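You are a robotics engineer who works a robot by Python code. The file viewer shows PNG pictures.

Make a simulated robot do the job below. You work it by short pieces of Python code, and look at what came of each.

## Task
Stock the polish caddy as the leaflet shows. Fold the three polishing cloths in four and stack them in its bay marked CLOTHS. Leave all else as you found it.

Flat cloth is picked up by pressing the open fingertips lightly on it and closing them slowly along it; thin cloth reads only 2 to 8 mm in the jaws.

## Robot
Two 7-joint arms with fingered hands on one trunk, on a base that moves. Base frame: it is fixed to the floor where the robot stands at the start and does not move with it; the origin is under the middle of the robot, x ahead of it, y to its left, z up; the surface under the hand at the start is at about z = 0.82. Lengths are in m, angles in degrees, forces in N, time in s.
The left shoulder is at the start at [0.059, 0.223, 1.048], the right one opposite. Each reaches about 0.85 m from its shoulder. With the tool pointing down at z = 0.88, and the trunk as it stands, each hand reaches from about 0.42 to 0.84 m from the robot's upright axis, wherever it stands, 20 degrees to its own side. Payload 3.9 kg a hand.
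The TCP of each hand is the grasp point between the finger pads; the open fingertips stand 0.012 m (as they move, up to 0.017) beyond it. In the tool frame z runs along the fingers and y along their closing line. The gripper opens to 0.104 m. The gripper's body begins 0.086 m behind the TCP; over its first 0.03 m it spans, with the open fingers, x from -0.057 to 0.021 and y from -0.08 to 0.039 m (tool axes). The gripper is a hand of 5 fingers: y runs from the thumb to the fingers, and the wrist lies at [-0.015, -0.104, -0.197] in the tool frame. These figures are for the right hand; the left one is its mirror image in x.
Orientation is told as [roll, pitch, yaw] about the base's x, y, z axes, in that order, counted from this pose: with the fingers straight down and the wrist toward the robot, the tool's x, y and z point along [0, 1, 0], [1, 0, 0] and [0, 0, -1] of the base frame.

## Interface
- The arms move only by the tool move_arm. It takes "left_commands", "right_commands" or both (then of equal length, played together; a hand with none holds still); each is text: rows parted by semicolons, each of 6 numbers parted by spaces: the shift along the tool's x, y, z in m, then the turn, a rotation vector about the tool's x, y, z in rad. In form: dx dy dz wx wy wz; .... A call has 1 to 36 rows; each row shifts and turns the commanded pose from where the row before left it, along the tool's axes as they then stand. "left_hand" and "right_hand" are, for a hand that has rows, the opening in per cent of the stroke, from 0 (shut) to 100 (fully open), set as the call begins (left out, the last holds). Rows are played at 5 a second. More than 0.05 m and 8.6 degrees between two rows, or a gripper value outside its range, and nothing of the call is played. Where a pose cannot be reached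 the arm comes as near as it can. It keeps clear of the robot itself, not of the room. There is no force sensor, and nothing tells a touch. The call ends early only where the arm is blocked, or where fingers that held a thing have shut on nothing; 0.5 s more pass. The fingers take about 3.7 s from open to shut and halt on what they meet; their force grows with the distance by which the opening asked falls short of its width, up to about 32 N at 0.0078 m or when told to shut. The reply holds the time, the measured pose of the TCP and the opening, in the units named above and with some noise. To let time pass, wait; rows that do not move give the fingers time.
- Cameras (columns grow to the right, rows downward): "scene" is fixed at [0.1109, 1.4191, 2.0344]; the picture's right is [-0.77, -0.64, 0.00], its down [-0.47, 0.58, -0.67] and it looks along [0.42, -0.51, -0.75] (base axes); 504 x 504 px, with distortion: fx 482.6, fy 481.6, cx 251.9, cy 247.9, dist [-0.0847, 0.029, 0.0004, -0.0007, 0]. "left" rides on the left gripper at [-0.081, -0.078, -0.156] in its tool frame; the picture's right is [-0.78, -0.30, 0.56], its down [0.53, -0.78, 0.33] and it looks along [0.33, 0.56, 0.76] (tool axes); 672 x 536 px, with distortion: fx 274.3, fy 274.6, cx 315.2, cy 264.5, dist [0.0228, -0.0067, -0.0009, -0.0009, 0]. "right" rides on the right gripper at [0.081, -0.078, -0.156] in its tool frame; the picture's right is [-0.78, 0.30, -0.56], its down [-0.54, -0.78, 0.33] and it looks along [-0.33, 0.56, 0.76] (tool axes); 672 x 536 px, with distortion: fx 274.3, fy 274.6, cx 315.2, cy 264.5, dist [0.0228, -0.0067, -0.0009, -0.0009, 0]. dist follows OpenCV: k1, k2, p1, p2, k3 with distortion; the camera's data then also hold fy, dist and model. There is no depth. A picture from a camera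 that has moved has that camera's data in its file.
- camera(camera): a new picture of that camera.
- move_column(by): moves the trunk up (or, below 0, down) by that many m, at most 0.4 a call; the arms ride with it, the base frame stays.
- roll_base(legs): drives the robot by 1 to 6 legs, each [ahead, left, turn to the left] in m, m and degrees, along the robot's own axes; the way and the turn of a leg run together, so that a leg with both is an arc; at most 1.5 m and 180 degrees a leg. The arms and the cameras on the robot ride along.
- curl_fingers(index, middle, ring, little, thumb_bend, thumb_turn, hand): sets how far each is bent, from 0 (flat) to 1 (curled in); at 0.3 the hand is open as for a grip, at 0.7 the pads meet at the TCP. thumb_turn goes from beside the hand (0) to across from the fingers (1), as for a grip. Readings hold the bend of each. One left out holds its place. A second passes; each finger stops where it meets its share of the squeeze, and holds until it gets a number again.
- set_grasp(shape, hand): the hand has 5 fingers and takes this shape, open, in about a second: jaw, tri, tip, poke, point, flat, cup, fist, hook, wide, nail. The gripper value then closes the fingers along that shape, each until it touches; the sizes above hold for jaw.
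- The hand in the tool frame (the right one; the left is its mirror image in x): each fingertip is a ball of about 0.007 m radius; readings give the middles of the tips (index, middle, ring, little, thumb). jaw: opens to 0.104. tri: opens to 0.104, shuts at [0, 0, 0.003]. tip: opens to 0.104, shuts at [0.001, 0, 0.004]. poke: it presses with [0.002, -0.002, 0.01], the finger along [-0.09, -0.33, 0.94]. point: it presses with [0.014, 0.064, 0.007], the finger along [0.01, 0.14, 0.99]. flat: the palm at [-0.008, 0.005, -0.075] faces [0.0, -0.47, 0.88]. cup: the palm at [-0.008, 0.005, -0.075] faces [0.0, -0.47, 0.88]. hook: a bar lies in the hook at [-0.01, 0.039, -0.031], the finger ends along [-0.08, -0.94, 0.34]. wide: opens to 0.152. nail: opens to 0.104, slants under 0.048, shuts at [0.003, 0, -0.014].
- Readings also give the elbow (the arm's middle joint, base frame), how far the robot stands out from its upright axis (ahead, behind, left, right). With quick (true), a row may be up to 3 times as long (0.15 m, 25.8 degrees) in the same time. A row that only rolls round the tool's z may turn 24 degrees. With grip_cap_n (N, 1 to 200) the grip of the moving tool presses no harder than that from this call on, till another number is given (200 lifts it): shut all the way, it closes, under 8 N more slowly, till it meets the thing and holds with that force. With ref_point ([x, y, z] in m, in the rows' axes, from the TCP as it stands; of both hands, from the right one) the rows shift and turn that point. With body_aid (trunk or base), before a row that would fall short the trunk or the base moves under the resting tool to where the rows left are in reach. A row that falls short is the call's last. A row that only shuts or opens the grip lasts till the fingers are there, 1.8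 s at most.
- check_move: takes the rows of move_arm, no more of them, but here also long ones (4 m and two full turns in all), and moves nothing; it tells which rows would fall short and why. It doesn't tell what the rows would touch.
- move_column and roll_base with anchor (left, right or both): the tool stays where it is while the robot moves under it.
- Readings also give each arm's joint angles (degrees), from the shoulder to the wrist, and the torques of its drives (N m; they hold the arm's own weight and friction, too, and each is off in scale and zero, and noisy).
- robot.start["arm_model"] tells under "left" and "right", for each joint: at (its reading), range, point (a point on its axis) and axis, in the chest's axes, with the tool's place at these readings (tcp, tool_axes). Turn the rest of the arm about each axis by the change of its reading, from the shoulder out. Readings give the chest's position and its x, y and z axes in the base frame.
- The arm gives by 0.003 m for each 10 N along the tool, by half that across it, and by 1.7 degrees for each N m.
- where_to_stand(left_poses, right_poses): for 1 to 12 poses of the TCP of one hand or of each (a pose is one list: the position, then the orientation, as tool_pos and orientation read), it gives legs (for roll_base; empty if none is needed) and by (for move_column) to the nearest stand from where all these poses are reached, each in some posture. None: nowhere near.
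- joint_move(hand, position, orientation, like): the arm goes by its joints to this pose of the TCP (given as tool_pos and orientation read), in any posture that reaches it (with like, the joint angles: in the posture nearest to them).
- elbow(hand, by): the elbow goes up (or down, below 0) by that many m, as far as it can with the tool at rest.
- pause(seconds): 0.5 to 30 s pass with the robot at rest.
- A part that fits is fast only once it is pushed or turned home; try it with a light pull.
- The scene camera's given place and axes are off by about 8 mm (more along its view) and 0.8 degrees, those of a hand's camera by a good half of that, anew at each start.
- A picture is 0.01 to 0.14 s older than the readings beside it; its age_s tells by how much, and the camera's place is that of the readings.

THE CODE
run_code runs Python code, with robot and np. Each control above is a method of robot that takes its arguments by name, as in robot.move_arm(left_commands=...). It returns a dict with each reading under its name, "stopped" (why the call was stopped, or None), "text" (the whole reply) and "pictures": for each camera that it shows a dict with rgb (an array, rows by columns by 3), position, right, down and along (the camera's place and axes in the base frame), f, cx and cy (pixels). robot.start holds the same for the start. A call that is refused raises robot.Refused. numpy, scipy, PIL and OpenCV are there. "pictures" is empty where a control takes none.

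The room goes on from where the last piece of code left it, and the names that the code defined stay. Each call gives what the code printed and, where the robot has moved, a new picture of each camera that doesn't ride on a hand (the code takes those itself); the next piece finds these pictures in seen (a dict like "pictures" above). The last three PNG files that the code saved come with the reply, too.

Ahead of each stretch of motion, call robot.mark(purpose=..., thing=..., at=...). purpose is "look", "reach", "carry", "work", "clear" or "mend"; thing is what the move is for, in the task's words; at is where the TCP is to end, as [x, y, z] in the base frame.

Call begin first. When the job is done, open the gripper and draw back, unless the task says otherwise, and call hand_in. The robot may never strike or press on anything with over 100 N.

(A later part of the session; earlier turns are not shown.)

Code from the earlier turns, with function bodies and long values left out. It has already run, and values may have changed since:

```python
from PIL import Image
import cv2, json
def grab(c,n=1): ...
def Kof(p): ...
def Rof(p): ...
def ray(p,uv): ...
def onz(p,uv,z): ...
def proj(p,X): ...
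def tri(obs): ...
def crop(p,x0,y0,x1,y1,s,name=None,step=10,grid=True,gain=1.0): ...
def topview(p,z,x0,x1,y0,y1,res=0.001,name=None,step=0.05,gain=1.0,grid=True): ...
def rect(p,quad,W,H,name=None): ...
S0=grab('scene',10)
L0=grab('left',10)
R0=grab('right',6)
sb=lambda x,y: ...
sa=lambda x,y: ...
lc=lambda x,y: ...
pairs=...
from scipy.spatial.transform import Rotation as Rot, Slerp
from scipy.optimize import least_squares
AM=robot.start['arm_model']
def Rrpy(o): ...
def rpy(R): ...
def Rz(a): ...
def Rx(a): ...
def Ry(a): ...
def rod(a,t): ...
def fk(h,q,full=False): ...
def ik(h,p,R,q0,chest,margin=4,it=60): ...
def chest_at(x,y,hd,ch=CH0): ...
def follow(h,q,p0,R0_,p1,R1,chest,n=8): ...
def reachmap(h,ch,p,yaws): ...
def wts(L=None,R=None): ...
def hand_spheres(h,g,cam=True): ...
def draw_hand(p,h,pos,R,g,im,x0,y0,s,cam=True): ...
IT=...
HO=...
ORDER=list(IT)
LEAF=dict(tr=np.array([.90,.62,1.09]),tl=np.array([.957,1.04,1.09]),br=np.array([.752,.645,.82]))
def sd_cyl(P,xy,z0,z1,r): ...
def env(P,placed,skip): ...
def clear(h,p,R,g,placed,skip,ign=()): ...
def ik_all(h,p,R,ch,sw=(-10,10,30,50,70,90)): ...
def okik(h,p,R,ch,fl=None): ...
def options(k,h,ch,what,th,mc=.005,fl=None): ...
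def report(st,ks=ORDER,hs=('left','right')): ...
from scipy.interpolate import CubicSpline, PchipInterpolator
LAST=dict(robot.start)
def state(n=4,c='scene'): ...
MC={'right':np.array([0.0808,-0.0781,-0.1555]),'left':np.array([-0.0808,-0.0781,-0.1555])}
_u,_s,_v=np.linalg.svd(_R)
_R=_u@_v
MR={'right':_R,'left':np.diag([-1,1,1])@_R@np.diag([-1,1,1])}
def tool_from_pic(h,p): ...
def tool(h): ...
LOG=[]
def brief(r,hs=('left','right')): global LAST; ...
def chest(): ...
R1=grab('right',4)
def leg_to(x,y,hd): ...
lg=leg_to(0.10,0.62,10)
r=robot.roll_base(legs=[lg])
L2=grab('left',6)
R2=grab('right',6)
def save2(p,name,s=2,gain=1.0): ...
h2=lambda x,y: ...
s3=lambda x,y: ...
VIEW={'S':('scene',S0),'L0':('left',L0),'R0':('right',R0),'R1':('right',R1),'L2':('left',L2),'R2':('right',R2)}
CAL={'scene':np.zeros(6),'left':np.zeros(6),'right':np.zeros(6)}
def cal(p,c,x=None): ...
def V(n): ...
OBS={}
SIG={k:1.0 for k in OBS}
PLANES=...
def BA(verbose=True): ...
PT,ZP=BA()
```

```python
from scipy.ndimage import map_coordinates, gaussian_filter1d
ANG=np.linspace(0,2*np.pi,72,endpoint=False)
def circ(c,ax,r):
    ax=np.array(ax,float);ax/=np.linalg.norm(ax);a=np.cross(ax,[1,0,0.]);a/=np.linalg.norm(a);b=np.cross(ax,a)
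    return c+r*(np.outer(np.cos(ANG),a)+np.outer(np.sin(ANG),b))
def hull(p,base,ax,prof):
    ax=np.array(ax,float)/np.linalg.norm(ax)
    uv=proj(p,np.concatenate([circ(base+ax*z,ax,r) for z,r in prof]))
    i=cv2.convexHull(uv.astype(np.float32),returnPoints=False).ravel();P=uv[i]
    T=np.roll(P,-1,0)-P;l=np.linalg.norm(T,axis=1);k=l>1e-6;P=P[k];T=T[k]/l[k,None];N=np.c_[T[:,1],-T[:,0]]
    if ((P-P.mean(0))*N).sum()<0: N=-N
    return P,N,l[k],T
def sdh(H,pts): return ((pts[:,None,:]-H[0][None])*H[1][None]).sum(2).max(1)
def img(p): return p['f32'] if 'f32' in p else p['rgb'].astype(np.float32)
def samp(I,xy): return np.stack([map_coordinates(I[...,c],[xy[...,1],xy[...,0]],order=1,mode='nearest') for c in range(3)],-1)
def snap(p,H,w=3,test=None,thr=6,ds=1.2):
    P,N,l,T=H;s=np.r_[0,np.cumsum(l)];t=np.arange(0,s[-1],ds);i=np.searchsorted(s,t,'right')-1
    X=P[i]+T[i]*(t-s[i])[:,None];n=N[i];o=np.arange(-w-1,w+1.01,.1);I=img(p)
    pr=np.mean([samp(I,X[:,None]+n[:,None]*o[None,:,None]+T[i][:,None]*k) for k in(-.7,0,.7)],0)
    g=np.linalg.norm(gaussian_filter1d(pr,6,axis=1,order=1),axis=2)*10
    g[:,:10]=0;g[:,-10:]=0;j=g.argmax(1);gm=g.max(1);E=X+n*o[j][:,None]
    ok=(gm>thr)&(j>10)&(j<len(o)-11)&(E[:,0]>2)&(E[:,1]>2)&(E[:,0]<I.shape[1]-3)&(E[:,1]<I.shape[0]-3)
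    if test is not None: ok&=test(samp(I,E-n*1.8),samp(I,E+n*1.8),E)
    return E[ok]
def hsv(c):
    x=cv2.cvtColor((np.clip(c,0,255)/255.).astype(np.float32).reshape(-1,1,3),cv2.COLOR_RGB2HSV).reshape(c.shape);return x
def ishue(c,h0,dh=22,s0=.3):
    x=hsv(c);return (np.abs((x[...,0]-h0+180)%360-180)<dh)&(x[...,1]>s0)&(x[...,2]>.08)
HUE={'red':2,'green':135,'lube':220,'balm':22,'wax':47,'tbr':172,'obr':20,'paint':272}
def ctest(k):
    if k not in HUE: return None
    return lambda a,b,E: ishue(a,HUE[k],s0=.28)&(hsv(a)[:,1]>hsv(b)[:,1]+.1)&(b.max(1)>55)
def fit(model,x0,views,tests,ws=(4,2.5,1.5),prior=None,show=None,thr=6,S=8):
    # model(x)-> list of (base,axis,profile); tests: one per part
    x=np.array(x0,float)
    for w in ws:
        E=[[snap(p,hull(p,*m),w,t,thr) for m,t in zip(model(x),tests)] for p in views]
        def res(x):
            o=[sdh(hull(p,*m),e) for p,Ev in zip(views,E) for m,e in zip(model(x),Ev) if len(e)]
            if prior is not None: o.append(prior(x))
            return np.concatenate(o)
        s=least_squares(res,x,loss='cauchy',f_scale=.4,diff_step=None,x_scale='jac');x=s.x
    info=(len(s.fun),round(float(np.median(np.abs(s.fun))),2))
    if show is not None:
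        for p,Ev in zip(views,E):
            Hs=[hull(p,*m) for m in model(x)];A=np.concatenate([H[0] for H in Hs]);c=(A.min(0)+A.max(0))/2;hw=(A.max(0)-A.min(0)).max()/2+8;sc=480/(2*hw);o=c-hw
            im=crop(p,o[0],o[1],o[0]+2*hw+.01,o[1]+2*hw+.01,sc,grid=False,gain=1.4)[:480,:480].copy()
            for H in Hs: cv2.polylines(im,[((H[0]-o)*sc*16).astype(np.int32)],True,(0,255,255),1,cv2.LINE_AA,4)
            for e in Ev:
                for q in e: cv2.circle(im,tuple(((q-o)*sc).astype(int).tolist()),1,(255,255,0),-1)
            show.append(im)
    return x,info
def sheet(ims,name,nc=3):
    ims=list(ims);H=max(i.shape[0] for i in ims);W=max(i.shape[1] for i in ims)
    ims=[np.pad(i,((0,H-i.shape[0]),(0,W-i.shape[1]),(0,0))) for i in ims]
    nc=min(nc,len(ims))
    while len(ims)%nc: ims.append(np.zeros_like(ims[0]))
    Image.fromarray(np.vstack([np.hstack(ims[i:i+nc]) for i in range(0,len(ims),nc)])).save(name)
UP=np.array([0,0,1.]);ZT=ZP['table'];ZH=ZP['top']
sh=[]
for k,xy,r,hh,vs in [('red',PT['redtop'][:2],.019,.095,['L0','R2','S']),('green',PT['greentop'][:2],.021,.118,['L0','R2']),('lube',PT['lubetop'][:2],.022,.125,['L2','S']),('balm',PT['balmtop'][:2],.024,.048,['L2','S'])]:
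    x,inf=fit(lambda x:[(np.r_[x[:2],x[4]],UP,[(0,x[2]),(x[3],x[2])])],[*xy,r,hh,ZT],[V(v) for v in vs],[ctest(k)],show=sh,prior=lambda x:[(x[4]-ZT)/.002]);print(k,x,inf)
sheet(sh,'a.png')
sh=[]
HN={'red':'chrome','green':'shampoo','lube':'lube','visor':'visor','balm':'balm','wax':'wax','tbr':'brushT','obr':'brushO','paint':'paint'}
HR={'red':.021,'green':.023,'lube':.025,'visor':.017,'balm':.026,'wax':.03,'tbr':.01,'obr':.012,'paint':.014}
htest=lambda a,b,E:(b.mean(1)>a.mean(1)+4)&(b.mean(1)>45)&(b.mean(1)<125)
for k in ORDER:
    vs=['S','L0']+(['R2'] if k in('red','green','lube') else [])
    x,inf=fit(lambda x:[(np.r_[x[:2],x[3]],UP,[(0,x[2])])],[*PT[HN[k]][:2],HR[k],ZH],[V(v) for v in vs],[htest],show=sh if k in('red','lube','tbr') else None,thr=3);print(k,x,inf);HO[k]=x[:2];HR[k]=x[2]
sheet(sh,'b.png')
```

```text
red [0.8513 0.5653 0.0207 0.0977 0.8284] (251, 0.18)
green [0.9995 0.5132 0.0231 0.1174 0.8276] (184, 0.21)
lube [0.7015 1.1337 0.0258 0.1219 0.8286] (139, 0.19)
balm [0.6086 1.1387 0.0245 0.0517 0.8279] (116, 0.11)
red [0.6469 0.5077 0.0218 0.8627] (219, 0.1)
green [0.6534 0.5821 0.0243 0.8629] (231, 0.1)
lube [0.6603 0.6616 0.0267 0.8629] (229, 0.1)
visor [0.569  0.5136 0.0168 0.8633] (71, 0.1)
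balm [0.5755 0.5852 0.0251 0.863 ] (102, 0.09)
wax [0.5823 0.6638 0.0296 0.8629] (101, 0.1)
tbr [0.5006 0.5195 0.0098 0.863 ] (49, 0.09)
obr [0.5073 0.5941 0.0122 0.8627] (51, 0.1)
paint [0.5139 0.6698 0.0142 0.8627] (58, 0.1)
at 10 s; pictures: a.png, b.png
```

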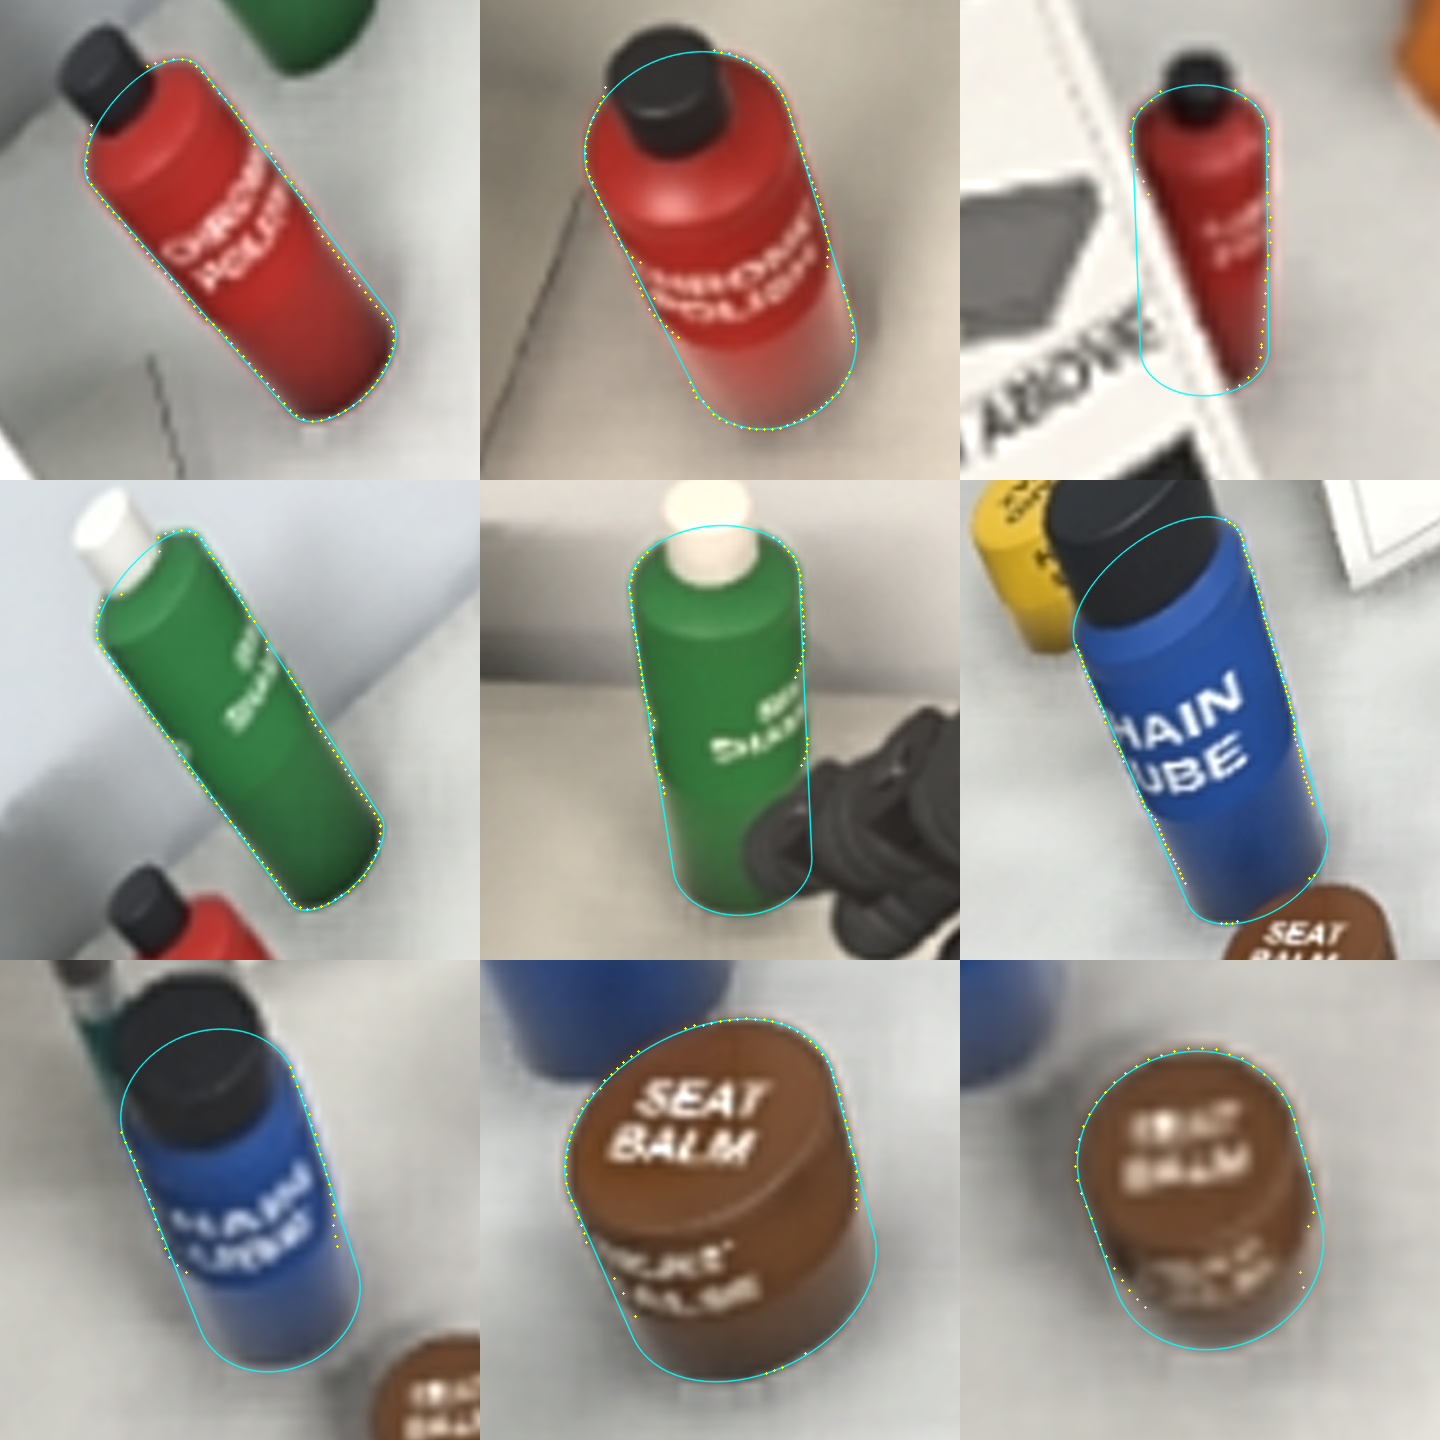

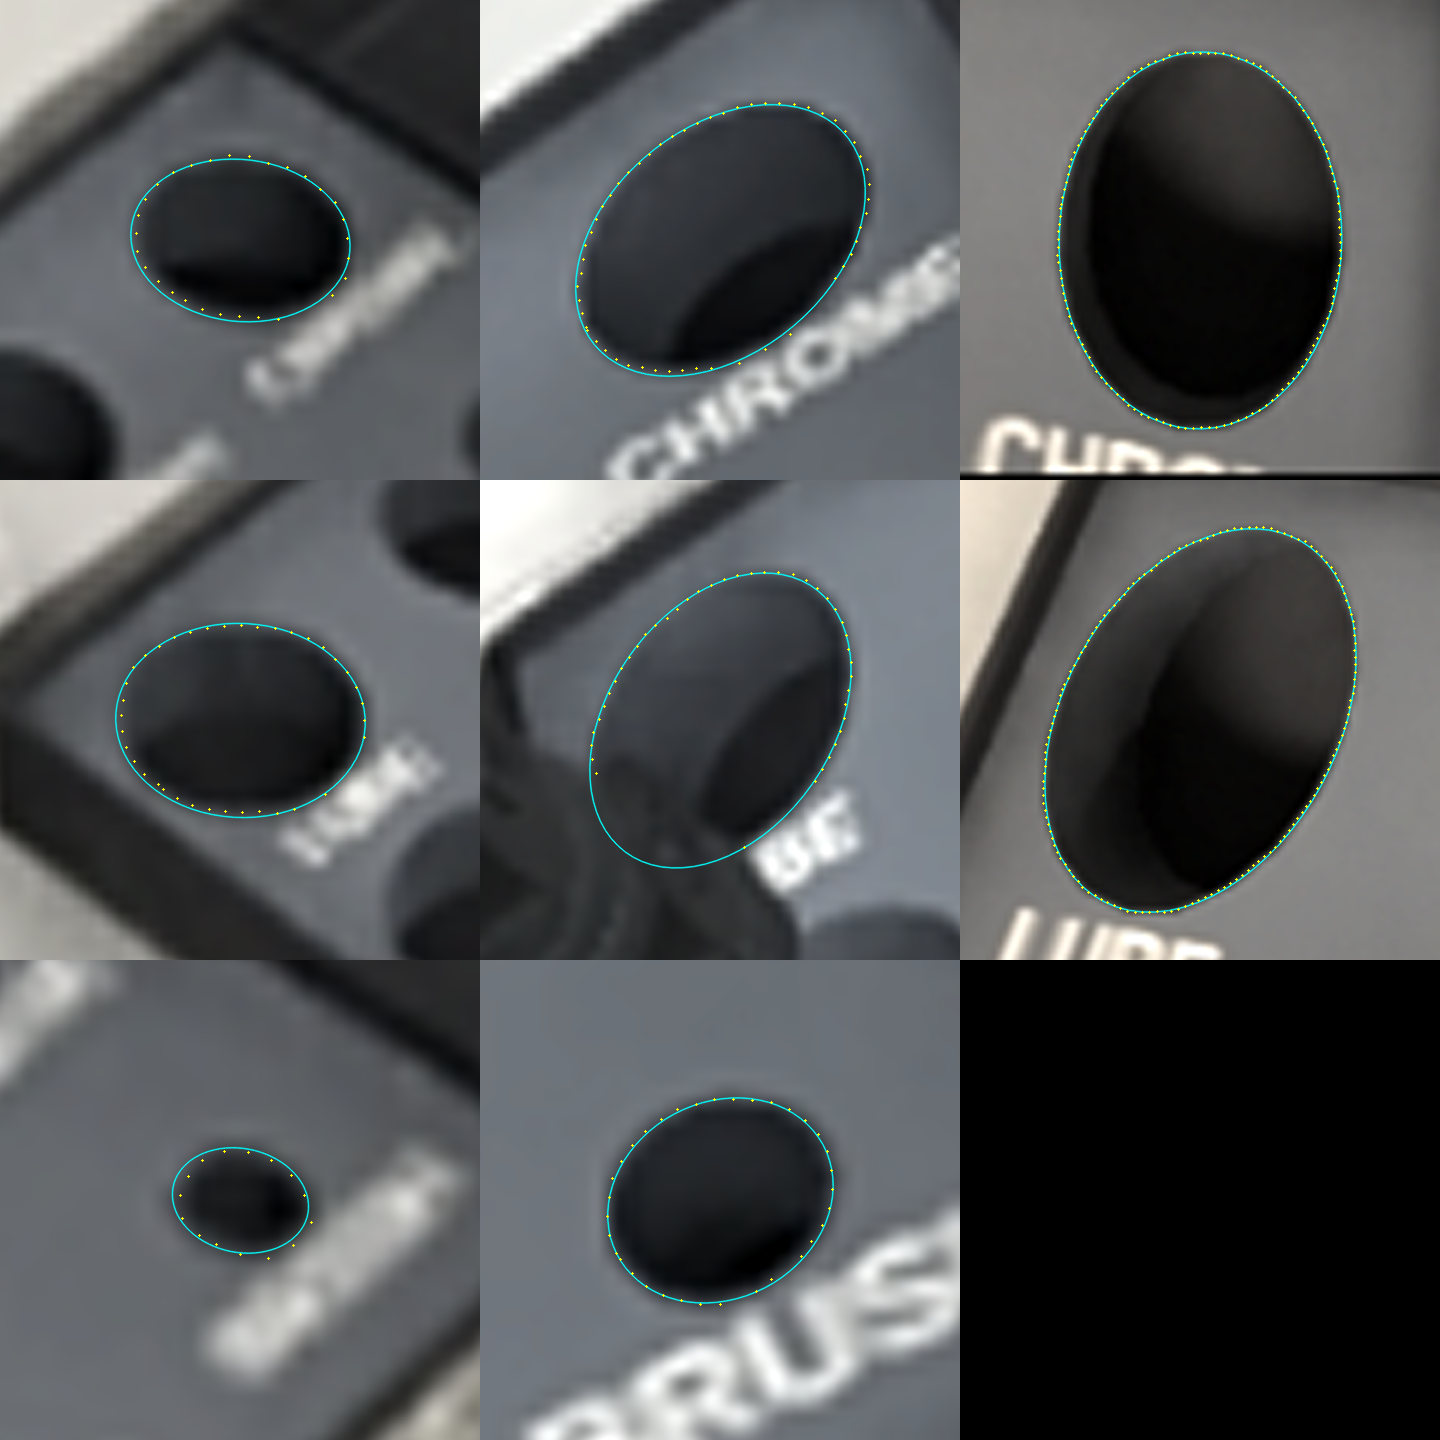

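```python
def add_holes(vn,ks=None,thr=3):
    p=V(vn)
    for k in (ks or ORDER):
        uv=proj(p,np.r_[HO[k],ZH])
        if not(12<uv[0]<p['rgb'].shape[1]-12 and 12<uv[1]<p['rgb'].shape[0]-12): continue
        try: x,inf=fit(lambda x:[(np.r_[x[:2],ZH],UP,[(0,x[2])])],[*HO[k],HR[k]],[p],[htest],thr=thr,prior=lambda x:[(x[2]-HR[k])/.0003])
        except Exception as e: print('fail',k); continue
        full=hull(p,np.r_[x[:2],ZH],UP,[(0,x[2])])[2].sum()/1.2
        good=inf[0]>.55*full and inf[1]<.25
        print(vn,k,((x[:2]-HO[k])*1000).round(1),round((x[2]-HR[k])*1000,1),inf,round(inf[0]/full,2),good)
        if good: OBS[HN[k]][vn]=tuple(proj(p,np.r_[x[:2],ZH])); SIG[HN[k]]=.25
def smooth_path(W,vmax=.2,wmax=36,n=None,dense=200):
    # W: list of (pos,R) incl. start. returns dense path and its cost
    Pp=np.array([w[0] for w in W]);Rs=Rot.from_matrix([w[1] for w in W])
    d=np.array([max(np.linalg.norm(Pp[i+1]-Pp[i])/vmax,np.degrees((Rs[i].inv()*Rs[i+1]).magnitude())/wmax,1e-4) for i in range(len(W)-1)])
    t=np.r_[0,np.cumsum(d)];tt=np.linspace(0,t[-1],dense)
    X=PchipInterpolator(t,Pp)(tt) if len(W)>2 else Pp[0]+np.outer(tt/t[-1],Pp[1]-Pp[0])
    Rr=Slerp(t,Rs)(np.clip(tt,0,t[-1]))
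    c=np.r_[0,np.cumsum(np.maximum(np.maximum(np.linalg.norm(np.diff(X,axis=0),axis=1)/vmax,np.degrees((Rr[:-1].inv()*Rr[1:]).magnitude())/wmax),1e-9))]
    return X,Rr,c,tt
def ease(n,k=1.5):
    v=np.minimum(1,np.minimum(np.arange(1,n+1),np.arange(n,0,-1))/(k+1)); return np.cumsum(v)/v.sum(),v.sum()
def plan(paths,vmax=.2,wmax=36,nmin=1,sync=False):
    D={h:smooth_path(W,vmax,wmax) for h,W in paths.items()};T=max(d[2][-1] for d in D.values());n=nmin
    while ease(n)[1]*.2<T: n+=1
    s=ease(n)[0];out={}
    for h,(X,Rr,c,tt) in D.items():
        u=np.interp(s*c[-1],c,np.arange(len(c)));Xi=np.c_[[np.interp(u,np.arange(len(c)),X[:,j]) for j in range(3)]].T
        Ri=Slerp(np.arange(len(c)),Rr)(np.clip(u,0,len(c)-1)).as_matrix();out[h]=list(zip(Xi,Ri))
    return out
def rows(st,poses):
    p,R=st;o=[]
    for q,S in poses:
        o.append(' '.join('%.5f'%v for v in np.r_[R.T@(q-p),Rot.from_matrix(R.T@S).as_rotvec()]));p,R=q,S
    return '; '.join(o)
def P_(p,o): return (np.array(p,float),Rrpy(o) if np.ndim(o)==1 else np.array(o))
def play(st,pl,grip=None,check=True,dry=False,quiet=False,**kw):
    n=len(next(iter(pl.values())));assert n<=36,n
    a={h+'_commands':rows(st[h],pl[h]) for h in pl}
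    if check or dry:
        c=robot.check_move(**a)
        if 'every row is in reach' not in c['text']:
            print('CHECK:',c['text'])
            if not dry: raise Exception('not in reach')
        elif dry: print('in reach, rows',n)
    if dry: return pl
    for h,g in (grip or {}).items(): a[h+'_hand']=float(g)
    r=robot.move_arm(**a,**kw)
    if not quiet or r['stopped']: brief(r,tuple(pl))
    else:
        global LAST; LAST=r
    return r
def go(left=None,right=None,lg=None,rg=None,v=.2,w=36,nmin=1,st=None,**kw):
    W={h:x for h,x in(('left',left),('right',right)) if x is not None};st=st or {h:tool(h) for h in W}
    pl=plan({h:[st[h]]+[P_(*a) for a in W[h]] for h in W},v,w,nmin)
    return play(st,pl,{h:g for h,g in(('left',lg),('right',rg)) if g is not None},**kw)
def grip(h,g,cap=None,n=1,**kw):
    a={h+'_commands':'; '.join(['0 0 0 0 0 0']*n),h+'_hand':float(g)}
    if cap: a['grip_cap_n']=cap
    r=robot.move_arm(**a,**kw);brief(r,(h,));print('  tips',r[h+'_fingertips'],'bend',r[h+'_bend']);return r
for vn in ('S','L0','R2'): add_holes(vn,None if vn!='R2' else ['red','green','lube'])
PT,ZP=BA(False);ZT=ZP['table'];ZH=ZP['top']
for k in ORDER: HO[k]=PT[HN[k]][:2]
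x,inf=fit(lambda x:[(np.r_[x[:2],ZT],UP,[(0,x[2]),(x[3],x[2])])],[*PT['redtop'][:2],.0205,.097],[V('L0'),V('R2')],[ctest('red')]);print(x,inf)
IT['red'].update(xy=x[:2],h=.121,r=.0205,cap=(.1,.011),gz=.082)
IT['green'].update(xy=PT['greentop'][:2],h=.145,r=.023,cap=(.12,.011),gz=.102)
LEAF.update(tr=PT['leafTR'],tl=PT['leafTL'],br=PT['leafBR'])
for y in (-30,-20,-10,0,10): print(y,clear('right',np.r_[IT['red']['xy'],ZT+.082],Rrpy([40,0,y]),.07,[],'red'),clear('right',np.r_[HO['red'],ZT+.087],Rrpy([40,0,y]),.06,[],'red'))
```

```text
S red [-0.4 -0.8] -0.1 (30, 0.1) 0.98 True
S green [-0.4 -0.8] -0.0 (33, 0.08) 0.93 True
S lube [-0.4 -0.6] -0.2 (38, 0.12) 0.95 True
S visor [-0.5 -0. ] -0.0 (24, 0.1) 0.98 True
S balm [-0.5  0.1] -0.0 (35, 0.1) 0.93 True
S wax [-0.1 -0.1] -0.0 (42, 0.02) 0.91 True
S tbr [-1.  0.] -0.0 (16, 0.1) 1.09 True
S obr [-1.   0.3] -0.0 (16, 0.09) 0.84 True
S paint [-0.3  0.1] -0.0 (20, 0.09) 0.88 True
L0 red [-0.3 -0.5] -0.0 (56, 0.09) 0.92 True
L0 green [-0.1 -0.4] -0.1 (57, 0.08) 0.92 True
L0 lube [-0.1 -0.2] -0.0 (43, 0.1) 0.69 True
L0 visor [ 0.5 -0. ] 0.0 (49, 0.1) 0.92 True
L0 balm [0.2 0. ] 0.0 (69, 0.09) 0.95 True
L0 wax [0.2 0.1] 0.0 (61, 0.09) 0.79 True
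L0 tbr [0.2 0. ] 0.0 (35, 0.07) 0.99 True
L0 obr [ 0. -0.] 0.0 (37, 0.01) 0.94 True
L0 paint [-0. -0.] 0.0 (40, 0.1) 0.96 True
R2 red [0. 0.] 0.0 (136, 0.1) 1.01 True
R2 green [0.  0.1] 0.0 (144, 0.1) 1.01 True
R2 lube [0.  0.1] 0.0 (151, 0.1) 1.01 True
scene [0.2 6.3 8.4] [ 0.81 -0.34 -0.2 ] +- [6.1 5.8 4.4] [0.21 0.24 0.2 ]
left [-0.4  1.  -0.4] [ 0.15 -0.06 -0.19] +- [3.  3.1 3.4] [0.27 0.28 0.18]
right [-0.1 -0.7  1.5] [0.36 0.28 0.13] +- [2.8 3.5 3.4] [0.34 0.32 0.27]
{'table': np.float64(0.8279), 'top': np.float64(0.8625)} [0.0039 0.0031]
{'S': 0.3, 'L0': 0.15, 'R0': 0.21, 'R1': 0.22, 'L2': 0.29, 'R2': 0.16}
[0.852  0.5654 0.0207 0.0977] (212, 0.18)
-30 (np.float64(0.04988929650420427), 'leaf') (np.float64(0.023884518852909792), 'caddy')
-20 (np.float64(0.0548248785405711), 'leaf') (np.float64(0.023884518852909792), 'caddy')
-10 (np.float64(0.05600194692877681), 'table') (np.float64(0.023884518852909792), 'caddy')
0 (np.float64(0.05509120514621825), 'green') (np.float64(0.023884518852909792), 'caddy')
10 (np.float64(0.04508886677873543), 'green') (np.float64(0.023884518852909792), 'caddy')
at 10 s; pictures: none, as the robot has not moved
```

```python
print([(y,okik('right',np.r_[HO['red'],ZT+.087],Rrpy([40,0,y]),chest(),0),okik('right',np.r_[IT['red']['xy'],ZT+.087],Rrpy([40,0,y]),chest(),0)) for y in(-20,-10,0,10,20)])
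G=np.r_[IT['red']['xy'],ZT+.082];RG=Rrpy([40,0,-10])
robot.mark(purpose='reach',thing='chrome polish bottle',at=G.tolist())
r=robot.set_grasp(shape='tri',hand='right');print(r['right_fingertips'],r['right_bend'])
r=go(right=[(G-RG[:,2]*.06,RG)],rg=72);print(r['right_fingertips'],r['right_bend'])
R3=grab('right',6);VIEW['R3']=('right',R3);save2(R3,'a.png',gain=1.3)
```

```text
[(-20, np.float64(14.293023611364958), 30), (-10, np.float64(18.264737200363044), 30), (0, np.float64(23.404143118446797), 30), (10, np.float64(29.462908715213445), 30), (20, 30, 30)]
[[0.0077, 0.0581, 0.0034], [-0.0089, 0.0589, 0.0039], [-0.025, -0.0064, -0.0515], [-0.0366, -0.0085, -0.0558], [-0.0005, -0.0588, 0.0014]] [0.31, 0.3, 0.93, 0.92, 0.3, 0.97]
t 12.5 stopped: None base [0.107, 0.6219, 10.2] chest [0.1208, 0.6235, 1.0561]
  right [0.845  0.5271 0.956 ] [ 39.7  -0.  -10. ] gap 0.0746 q [86.4, 42.9, -57.9, 76.2, 66.9, -57.8, 62.8] el [0.479, 0.246, 1.003]
  NOTE ["right joints allow a turn about the tool's z of: [80.0, -80.0]"]
[[0.0075, 0.0449, 0.0038], [-0.0094, 0.0439, 0.0055], [-0.0247, -0.0075, -0.0543], [-0.0362, -0.0081, -0.0625], [-0.0005, -0.0447, 0.0025]] [0.41, 0.41, 0.95, 0.96, 0.42, 0.99]
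at 13 s; pictures: scene, a.png
```

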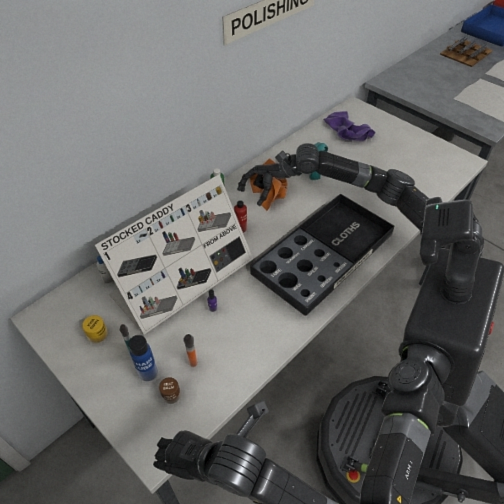

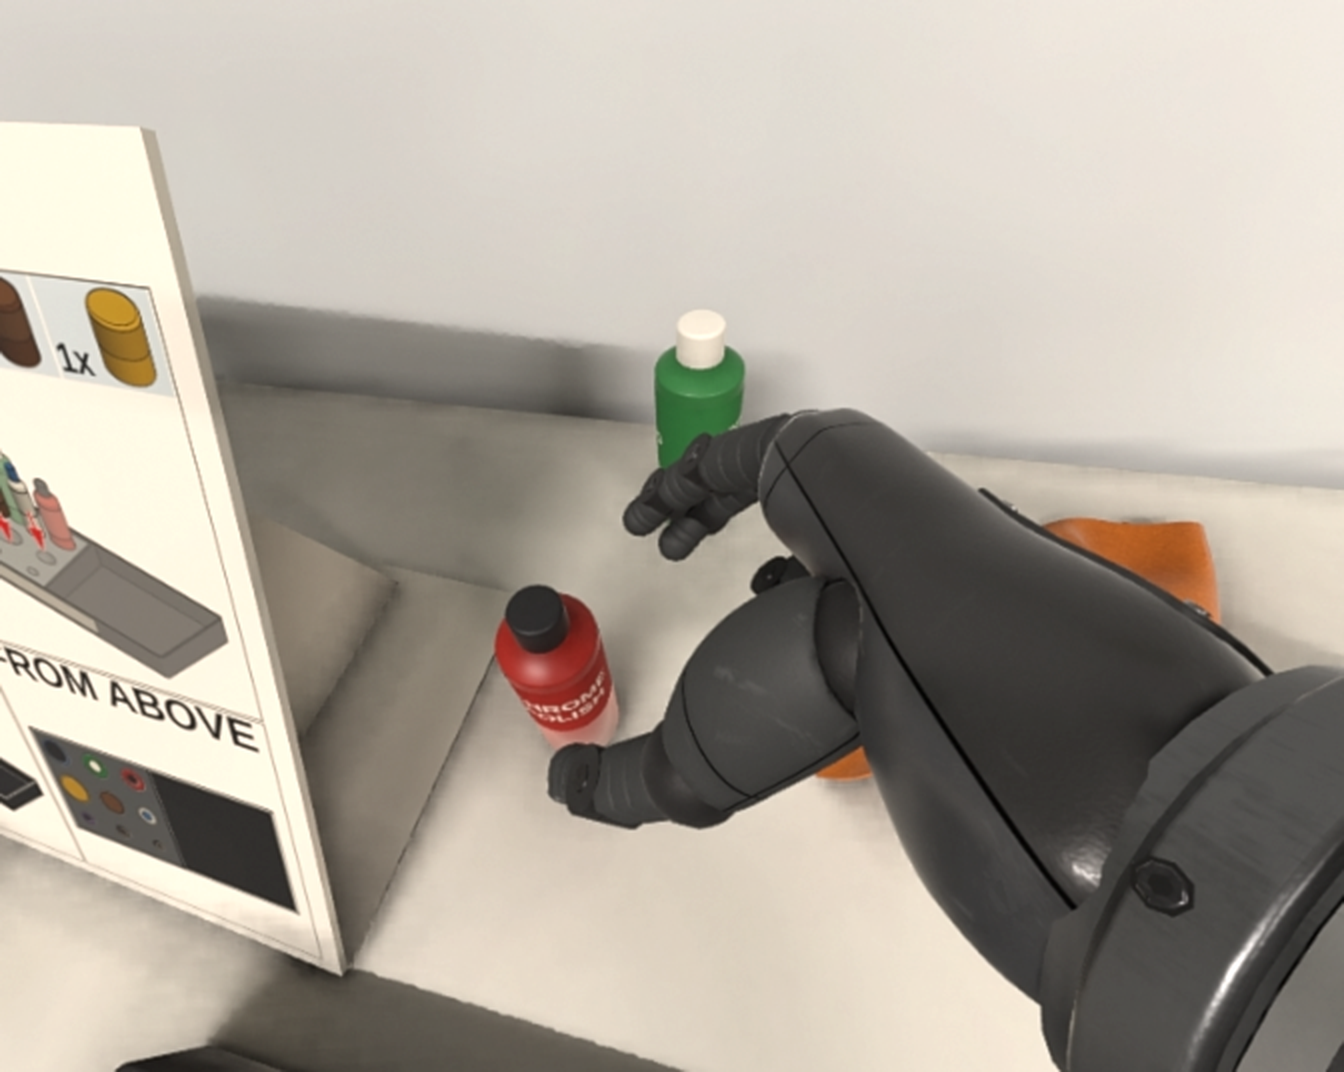

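```python
p=V('R3');tp,tR=tool('right')
im=crop(p,200,200,460,460,4,grid=False,gain=1.4)
for th,col in zip((-15,0,15,40),((255,0,255),(255,255,0),(0,255,255),(0,255,0))):
    Rt=Rrpy([th,0,0]);dn=tR@Rt.T@np.array([0,0,-1.])
    H=hull(p,tp+dn*.082,-dn,[(0,.0205),(.097,.0205)]);cv2.polylines(im,[((H[0]-200)*4).astype(np.int32)],True,col,1)
    H=hull(p,tp+dn*.082,-dn,[(0,.0205)]);cv2.polylines(im,[((H[0]-200)*4).astype(np.int32)],True,col,2)
for t in list(LAST['right_fingertips'])+[[0,-.0275,.003],[0.007,.0275,.004]]:
    X=tp+tR@np.array(t);uv=proj(p,X);cv2.circle(im,tuple(((uv-200)*4).astype(int).tolist()),int(4*.007*274/((X-p['position'])@p['along'])),(255,255,255),1)
Image.fromarray(im).save('a.png')
sh=[]
x,inf=fit(lambda x:[(np.r_[x[:2],x[4]],UP,[(0,x[2]),(x[3],x[2])])],[*IT['red']['xy'],.0205,.097,ZT],[V('L0'),V('R2'),V('R3')],[ctest('red')],show=sh);print(x,inf);sheet(sh,'b.png')
```

```text
[0.8532 0.5654 0.021  0.0973 0.8269] (338, 0.22)
at 13 s; pictures: a.png, b.png
```

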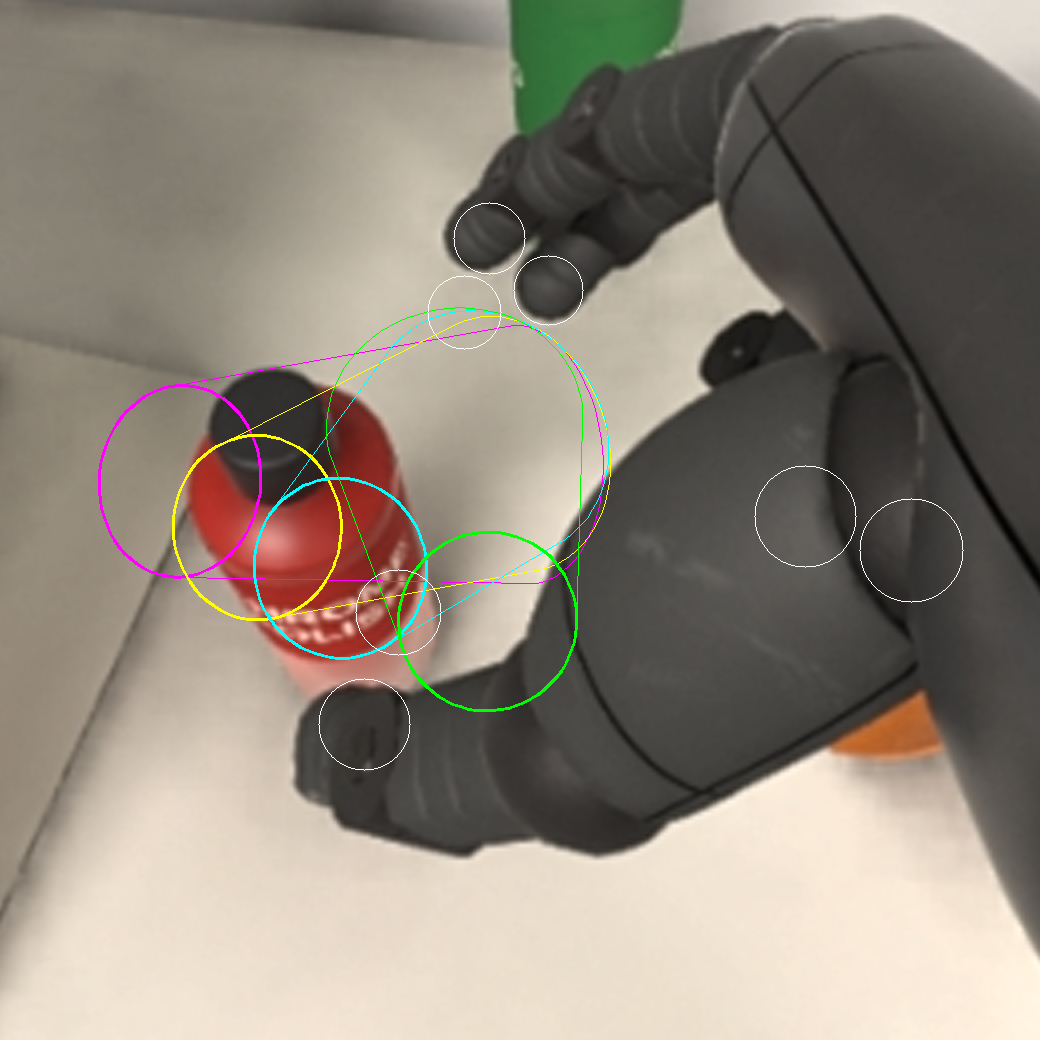

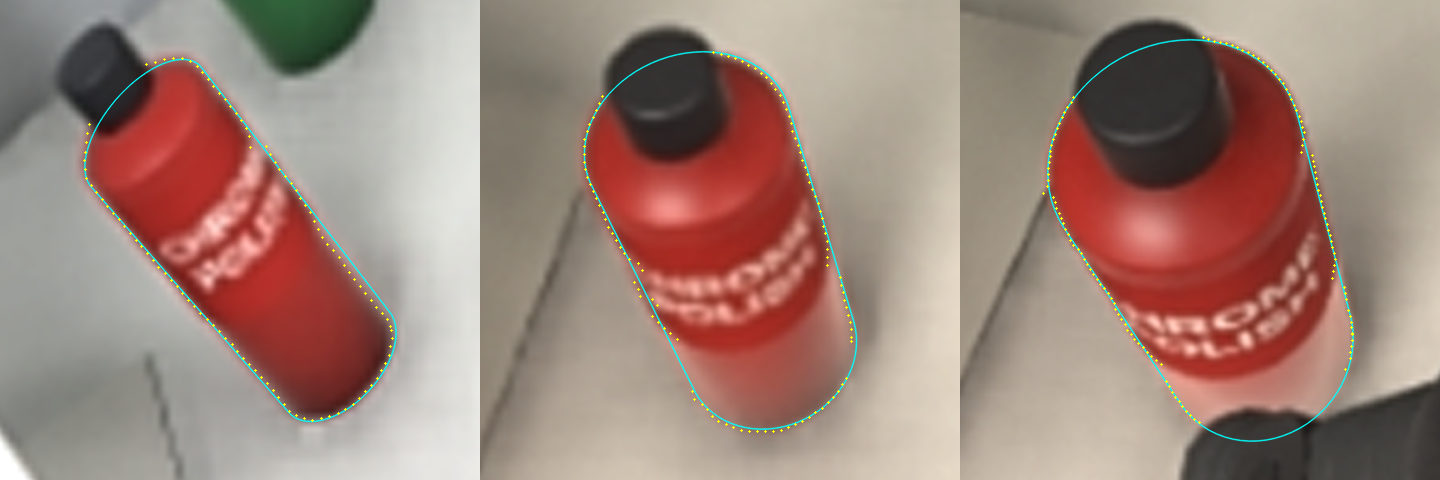

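```python
IT['red']['xy']=x[:2]
def gpose(h,xy,z,th,yaw,off=(-.001,0,.004)):
    sg=1 if h=='right' else -1;R=Rrpy([sg*th,0,yaw]);return np.r_[xy,z]-R@(np.array(off)*[sg,1,1]),R
G,RG=gpose('right',IT['red']['xy'],ZT+.082,8,0)
print(clear('right',G,RG,.075,[],'red'),okik('right',G,RG,chest(),0),[(y,okik('right',np.r_[HO['red'],ZT+.13],Rrpy([8,0,y]),chest(),0)) for y in (0,10,20,30)])
r=go(right=[(G+[-.001,-.008,.035],Rrpy([16,0,-2])),(G,RG)],v=.12)
R4=grab('right',4);VIEW['R4']=('right',R4)
sh=[]
x,inf=fit(lambda x:[(np.r_[x[:2],ZT],UP,[(0,x[2]),(x[3],x[2])])],[*IT['red']['xy'],.0205,.097],[V('R4')],[ctest('red')],show=sh);print(x,inf);sheet(sh,'b.png')
tp,tR=tool('right');print(tR.T@(np.r_[x[:2],ZT+.082]-tp))
save2(R4,'a.png',gain=1.3)
```

```text
(np.float64(0.053841935573017495), 'leaf') 30 [(0, np.float64(26.988537342308078)), (10, np.float64(28.352268244636434)), (20, 30), (30, 30)]
t 14.4 stopped: None base [0.107, 0.6219, 10.2] chest [0.121, 0.6242, 1.0563]
  right [0.8535 0.5671 0.9133] [ 8.3  0.  -0.3] gap 0.0746 q [96.5, 26.7, -71.4, 61.0, 58.7, -71.4, 46.9] el [0.518, 0.336, 1.04]
  NOTE ["right joints allow a turn about the tool's z of: [60.0, -60.0]"]
[0.8528 0.5682 0.0209 0.0969] (155, 0.12)
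[ 0.0006 -0.0007  0.0035]
at 14 s; pictures: scene, b.png, a.png
```

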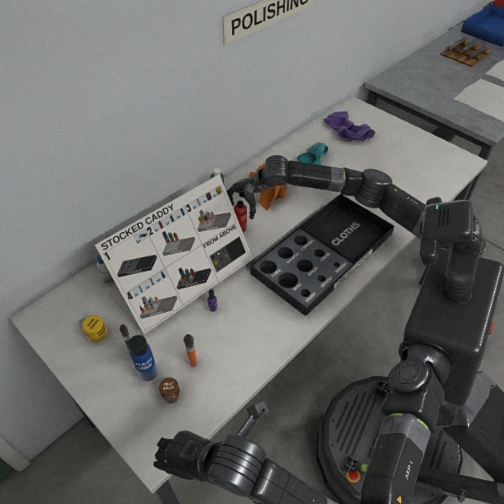

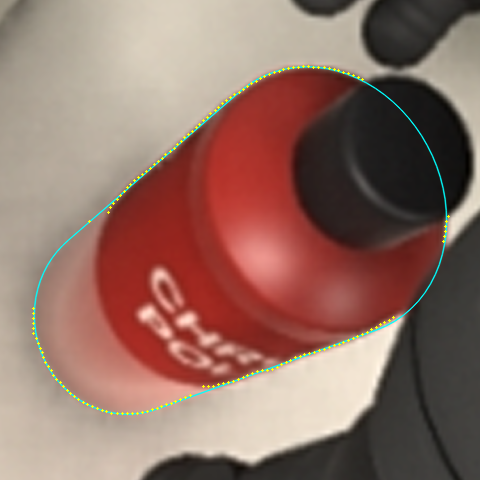

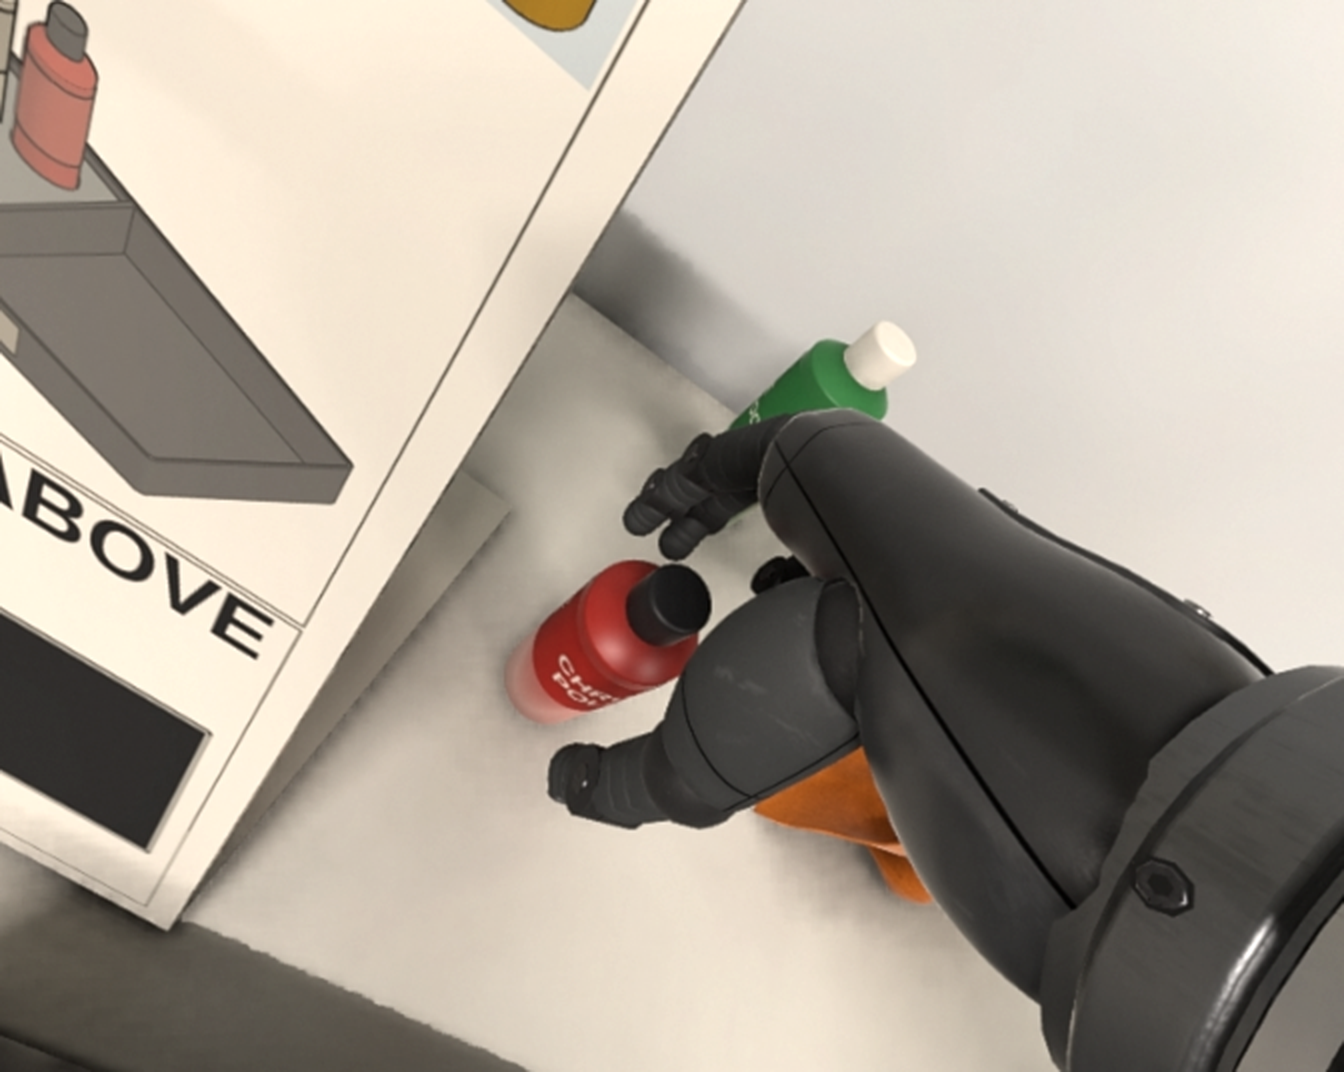

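```python
r=grip('right',0,cap=10)
R5=grab('right',6);S5=grab('scene',6);VIEW['R5']=('right',R5)
def axv(a): v=np.array([a[0],a[1],1.]);return v/np.linalg.norm(v)
sh=[]
x,inf=fit(lambda x:[(np.r_[x[:2],ZT],axv(x[2:4]),[(0,.0206),(.097,.0209)])],[*x[:2],0,0],[V('R5')],[ctest('red')],show=sh);print(x,inf);sheet(sh,'b.png')
save2(R5,'a.png',gain=1.3)
```

```text
t 16.7 stopped: None base [0.107, 0.6219, 10.2] chest [0.1211, 0.6241, 1.0563]
  right [0.8536 0.5669 0.9131] [ 8.3  0.  -0.3] gap 0.0379 q [96.5, 26.7, -71.3, 61.0, 58.7, -71.3, 46.9] el [0.518, 0.335, 1.04]
  NOTE ["right joints allow a turn about the tool's z of: [60.0, -60.0]"]
  tips [[0.0075, 0.0247, 0.0046], [-0.0094, 0.0261, 0.0033], [-0.0247, -0.0075, -0.0591], [-0.0361, -0.0069, -0.0668], [0.0, -0.0259, 0.0023]] bend [0.57, 0.56, 0.98, 1.0, 0.55, 1.0]
code17:12: RuntimeWarning: Mean of empty slice.
  if ((P-P.mean(0))*N).sum()<0: N=-N
numpy/_core/_methods.py:136: RuntimeWarning: invalid value encountered in divide
  ret = um.true_divide(
Traceback (most recent call last):
  File "code22", line 6, in <module>
    x,inf=fit(lambda x:[(np.r_[x[:2],ZT],axv(x[2:4]),[(0,.0206),(.097,.0209)])],[*x[:2],0,0],[V('R5')],[ctest('red')],show=sh);print(x,inf);sheet(sh,'b.png')
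          ~~~^^^^^^^^^^^^^^^^^^^^^^^^^^^^^^^^^^^^^^^^^^^^^^^^^^^^^^^^^^^^^^^^^^^^^^^^^^^^^^^^^^^^^^^^^^^^^^^^^^^^^^^^^^^^^^^^^
  File "code17", line 43, in fit
    s=least_squares(res,x,loss='cauchy',f_scale=.4,diff_step=None,x_scale='jac');x=s.x
  File "code17", line 40, in res
    o=[sdh(hull(p,*m),e) for p,Ev in zip(views,E) for m,e in zip(model(x),Ev) if len(e)]
       ~~~^^^^^^^^^^^^^^
  File "code17", line 14, in sdh
    def sdh(H,pts): return ((pts[:,None,:]-H[0][None])*H[1][None]).sum(2).max(1)
                           ~~~~~~~~~~~~~~~~~~~~~~~~~~~~~~~~~~~~~~~~~~~~~~~~~~^^^
ValueError: zero-size array to reduction operation maximum which has no identity
at 17 s; pictures: scene
```

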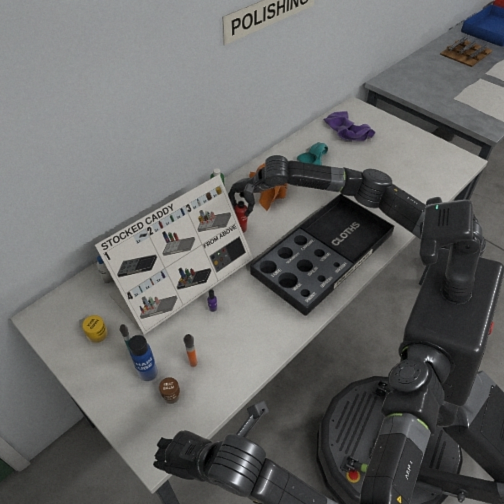

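```python
def gn(res,x,it=8,c=.4,eps=1e-5):
    for _ in range(it):
        r=res(x);J=np.array([(res(x+eps*np.eye(len(x))[i])-r)/eps for i in range(len(x))]).T
        w=1/(1+(r/c)**2);w[len(r)-res.np:]=1
        H=J.T@(J*w[:,None]);dx=-np.linalg.solve(H+1e-4*np.diag(np.diag(H))+1e-6*np.eye(len(x)),J.T@(w*r));x=x+dx
        if abs(J@dx).max()<.01: break
    return x,res(x),H
def fit(model,x0,views,tests,ws=(4,2.5,1.5),prior=None,show=None,thr=6):
    x=np.array(x0,float)
    for w in ws:
        E=[[snap(p,hull(p,*m),w,t,thr) for m,t in zip(model(x),tests)] for p in views]
        def res(x):
            o=[sdh(hull(p,*m),e) for p,Ev in zip(views,E) for m,e in zip(model(x),Ev) if len(e)]
            if prior is not None: o.append(np.array(prior(x))*.4)
            return np.concatenate(o)
        res.np=len(prior(x)) if prior is not None else 0
        x,f,H=gn(res,x,c=max(.4,w/4))
    info=(len(f),round(float(np.median(np.abs(f))),2));fit.sd=np.sqrt(np.diag(np.linalg.inv(H+1e-6*np.eye(len(x)))))*.5
    if show is not None:
        for p,Ev in zip(views,E):
            Hs=[hull(p,*m) for m in model(x)];A=np.concatenate([H[0] for H in Hs]);c=(A.min(0)+A.max(0))/2;hw=(A.max(0)-A.min(0)).max()/2+8;sc=480/(2*hw);o=c-hw
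            im=crop(p,o[0],o[1],o[0]+2*hw+.01,o[1]+2*hw+.01,sc,grid=False,gain=1.5)[:480,:480].copy()
            for H in Hs: cv2.polylines(im,[((H[0]-o)*sc*16).astype(np.int32)],True,(0,255,255),1,cv2.LINE_AA,4)
            for e in Ev:
                for q in e: cv2.circle(im,tuple(((q-o)*sc).astype(int).tolist()),1,(255,255,0),-1)
            show.append(im)
    return x,info
sh=[]
x4,inf=fit(lambda x:[(np.r_[x[:2],ZT],axv(x[2:4]),[(0,.0206),(.097,.0209)])],[.8528,.5682,0,0],[V('R4')],[ctest('red')],show=sh,prior=lambda x:x[2:4]/.05);print(x4,inf,fit.sd)
x5,inf=fit(lambda x:[(np.r_[x[:2],ZT],axv(x[2:4]),[(0,.0206),(.097,.0209)])],[.8528,.5682,0,0],[V('R5')],[ctest('red')],show=sh,prior=lambda x:x[2:4]/.05);print(x5,inf,fit.sd);sheet(sh,'b.png')
save2(R5,'a.png',gain=1.3)
```

```text
[ 0.8524  0.5683  0.0037 -0.0003] (160, 0.2) [0.0001 0.0001 0.0016 0.0019]
[ 0.8517  0.5686 -0.0171 -0.0031] (101, 0.18) [0.0001 0.0001 0.0026 0.0025]
at 17 s; pictures: b.png, a.png
```

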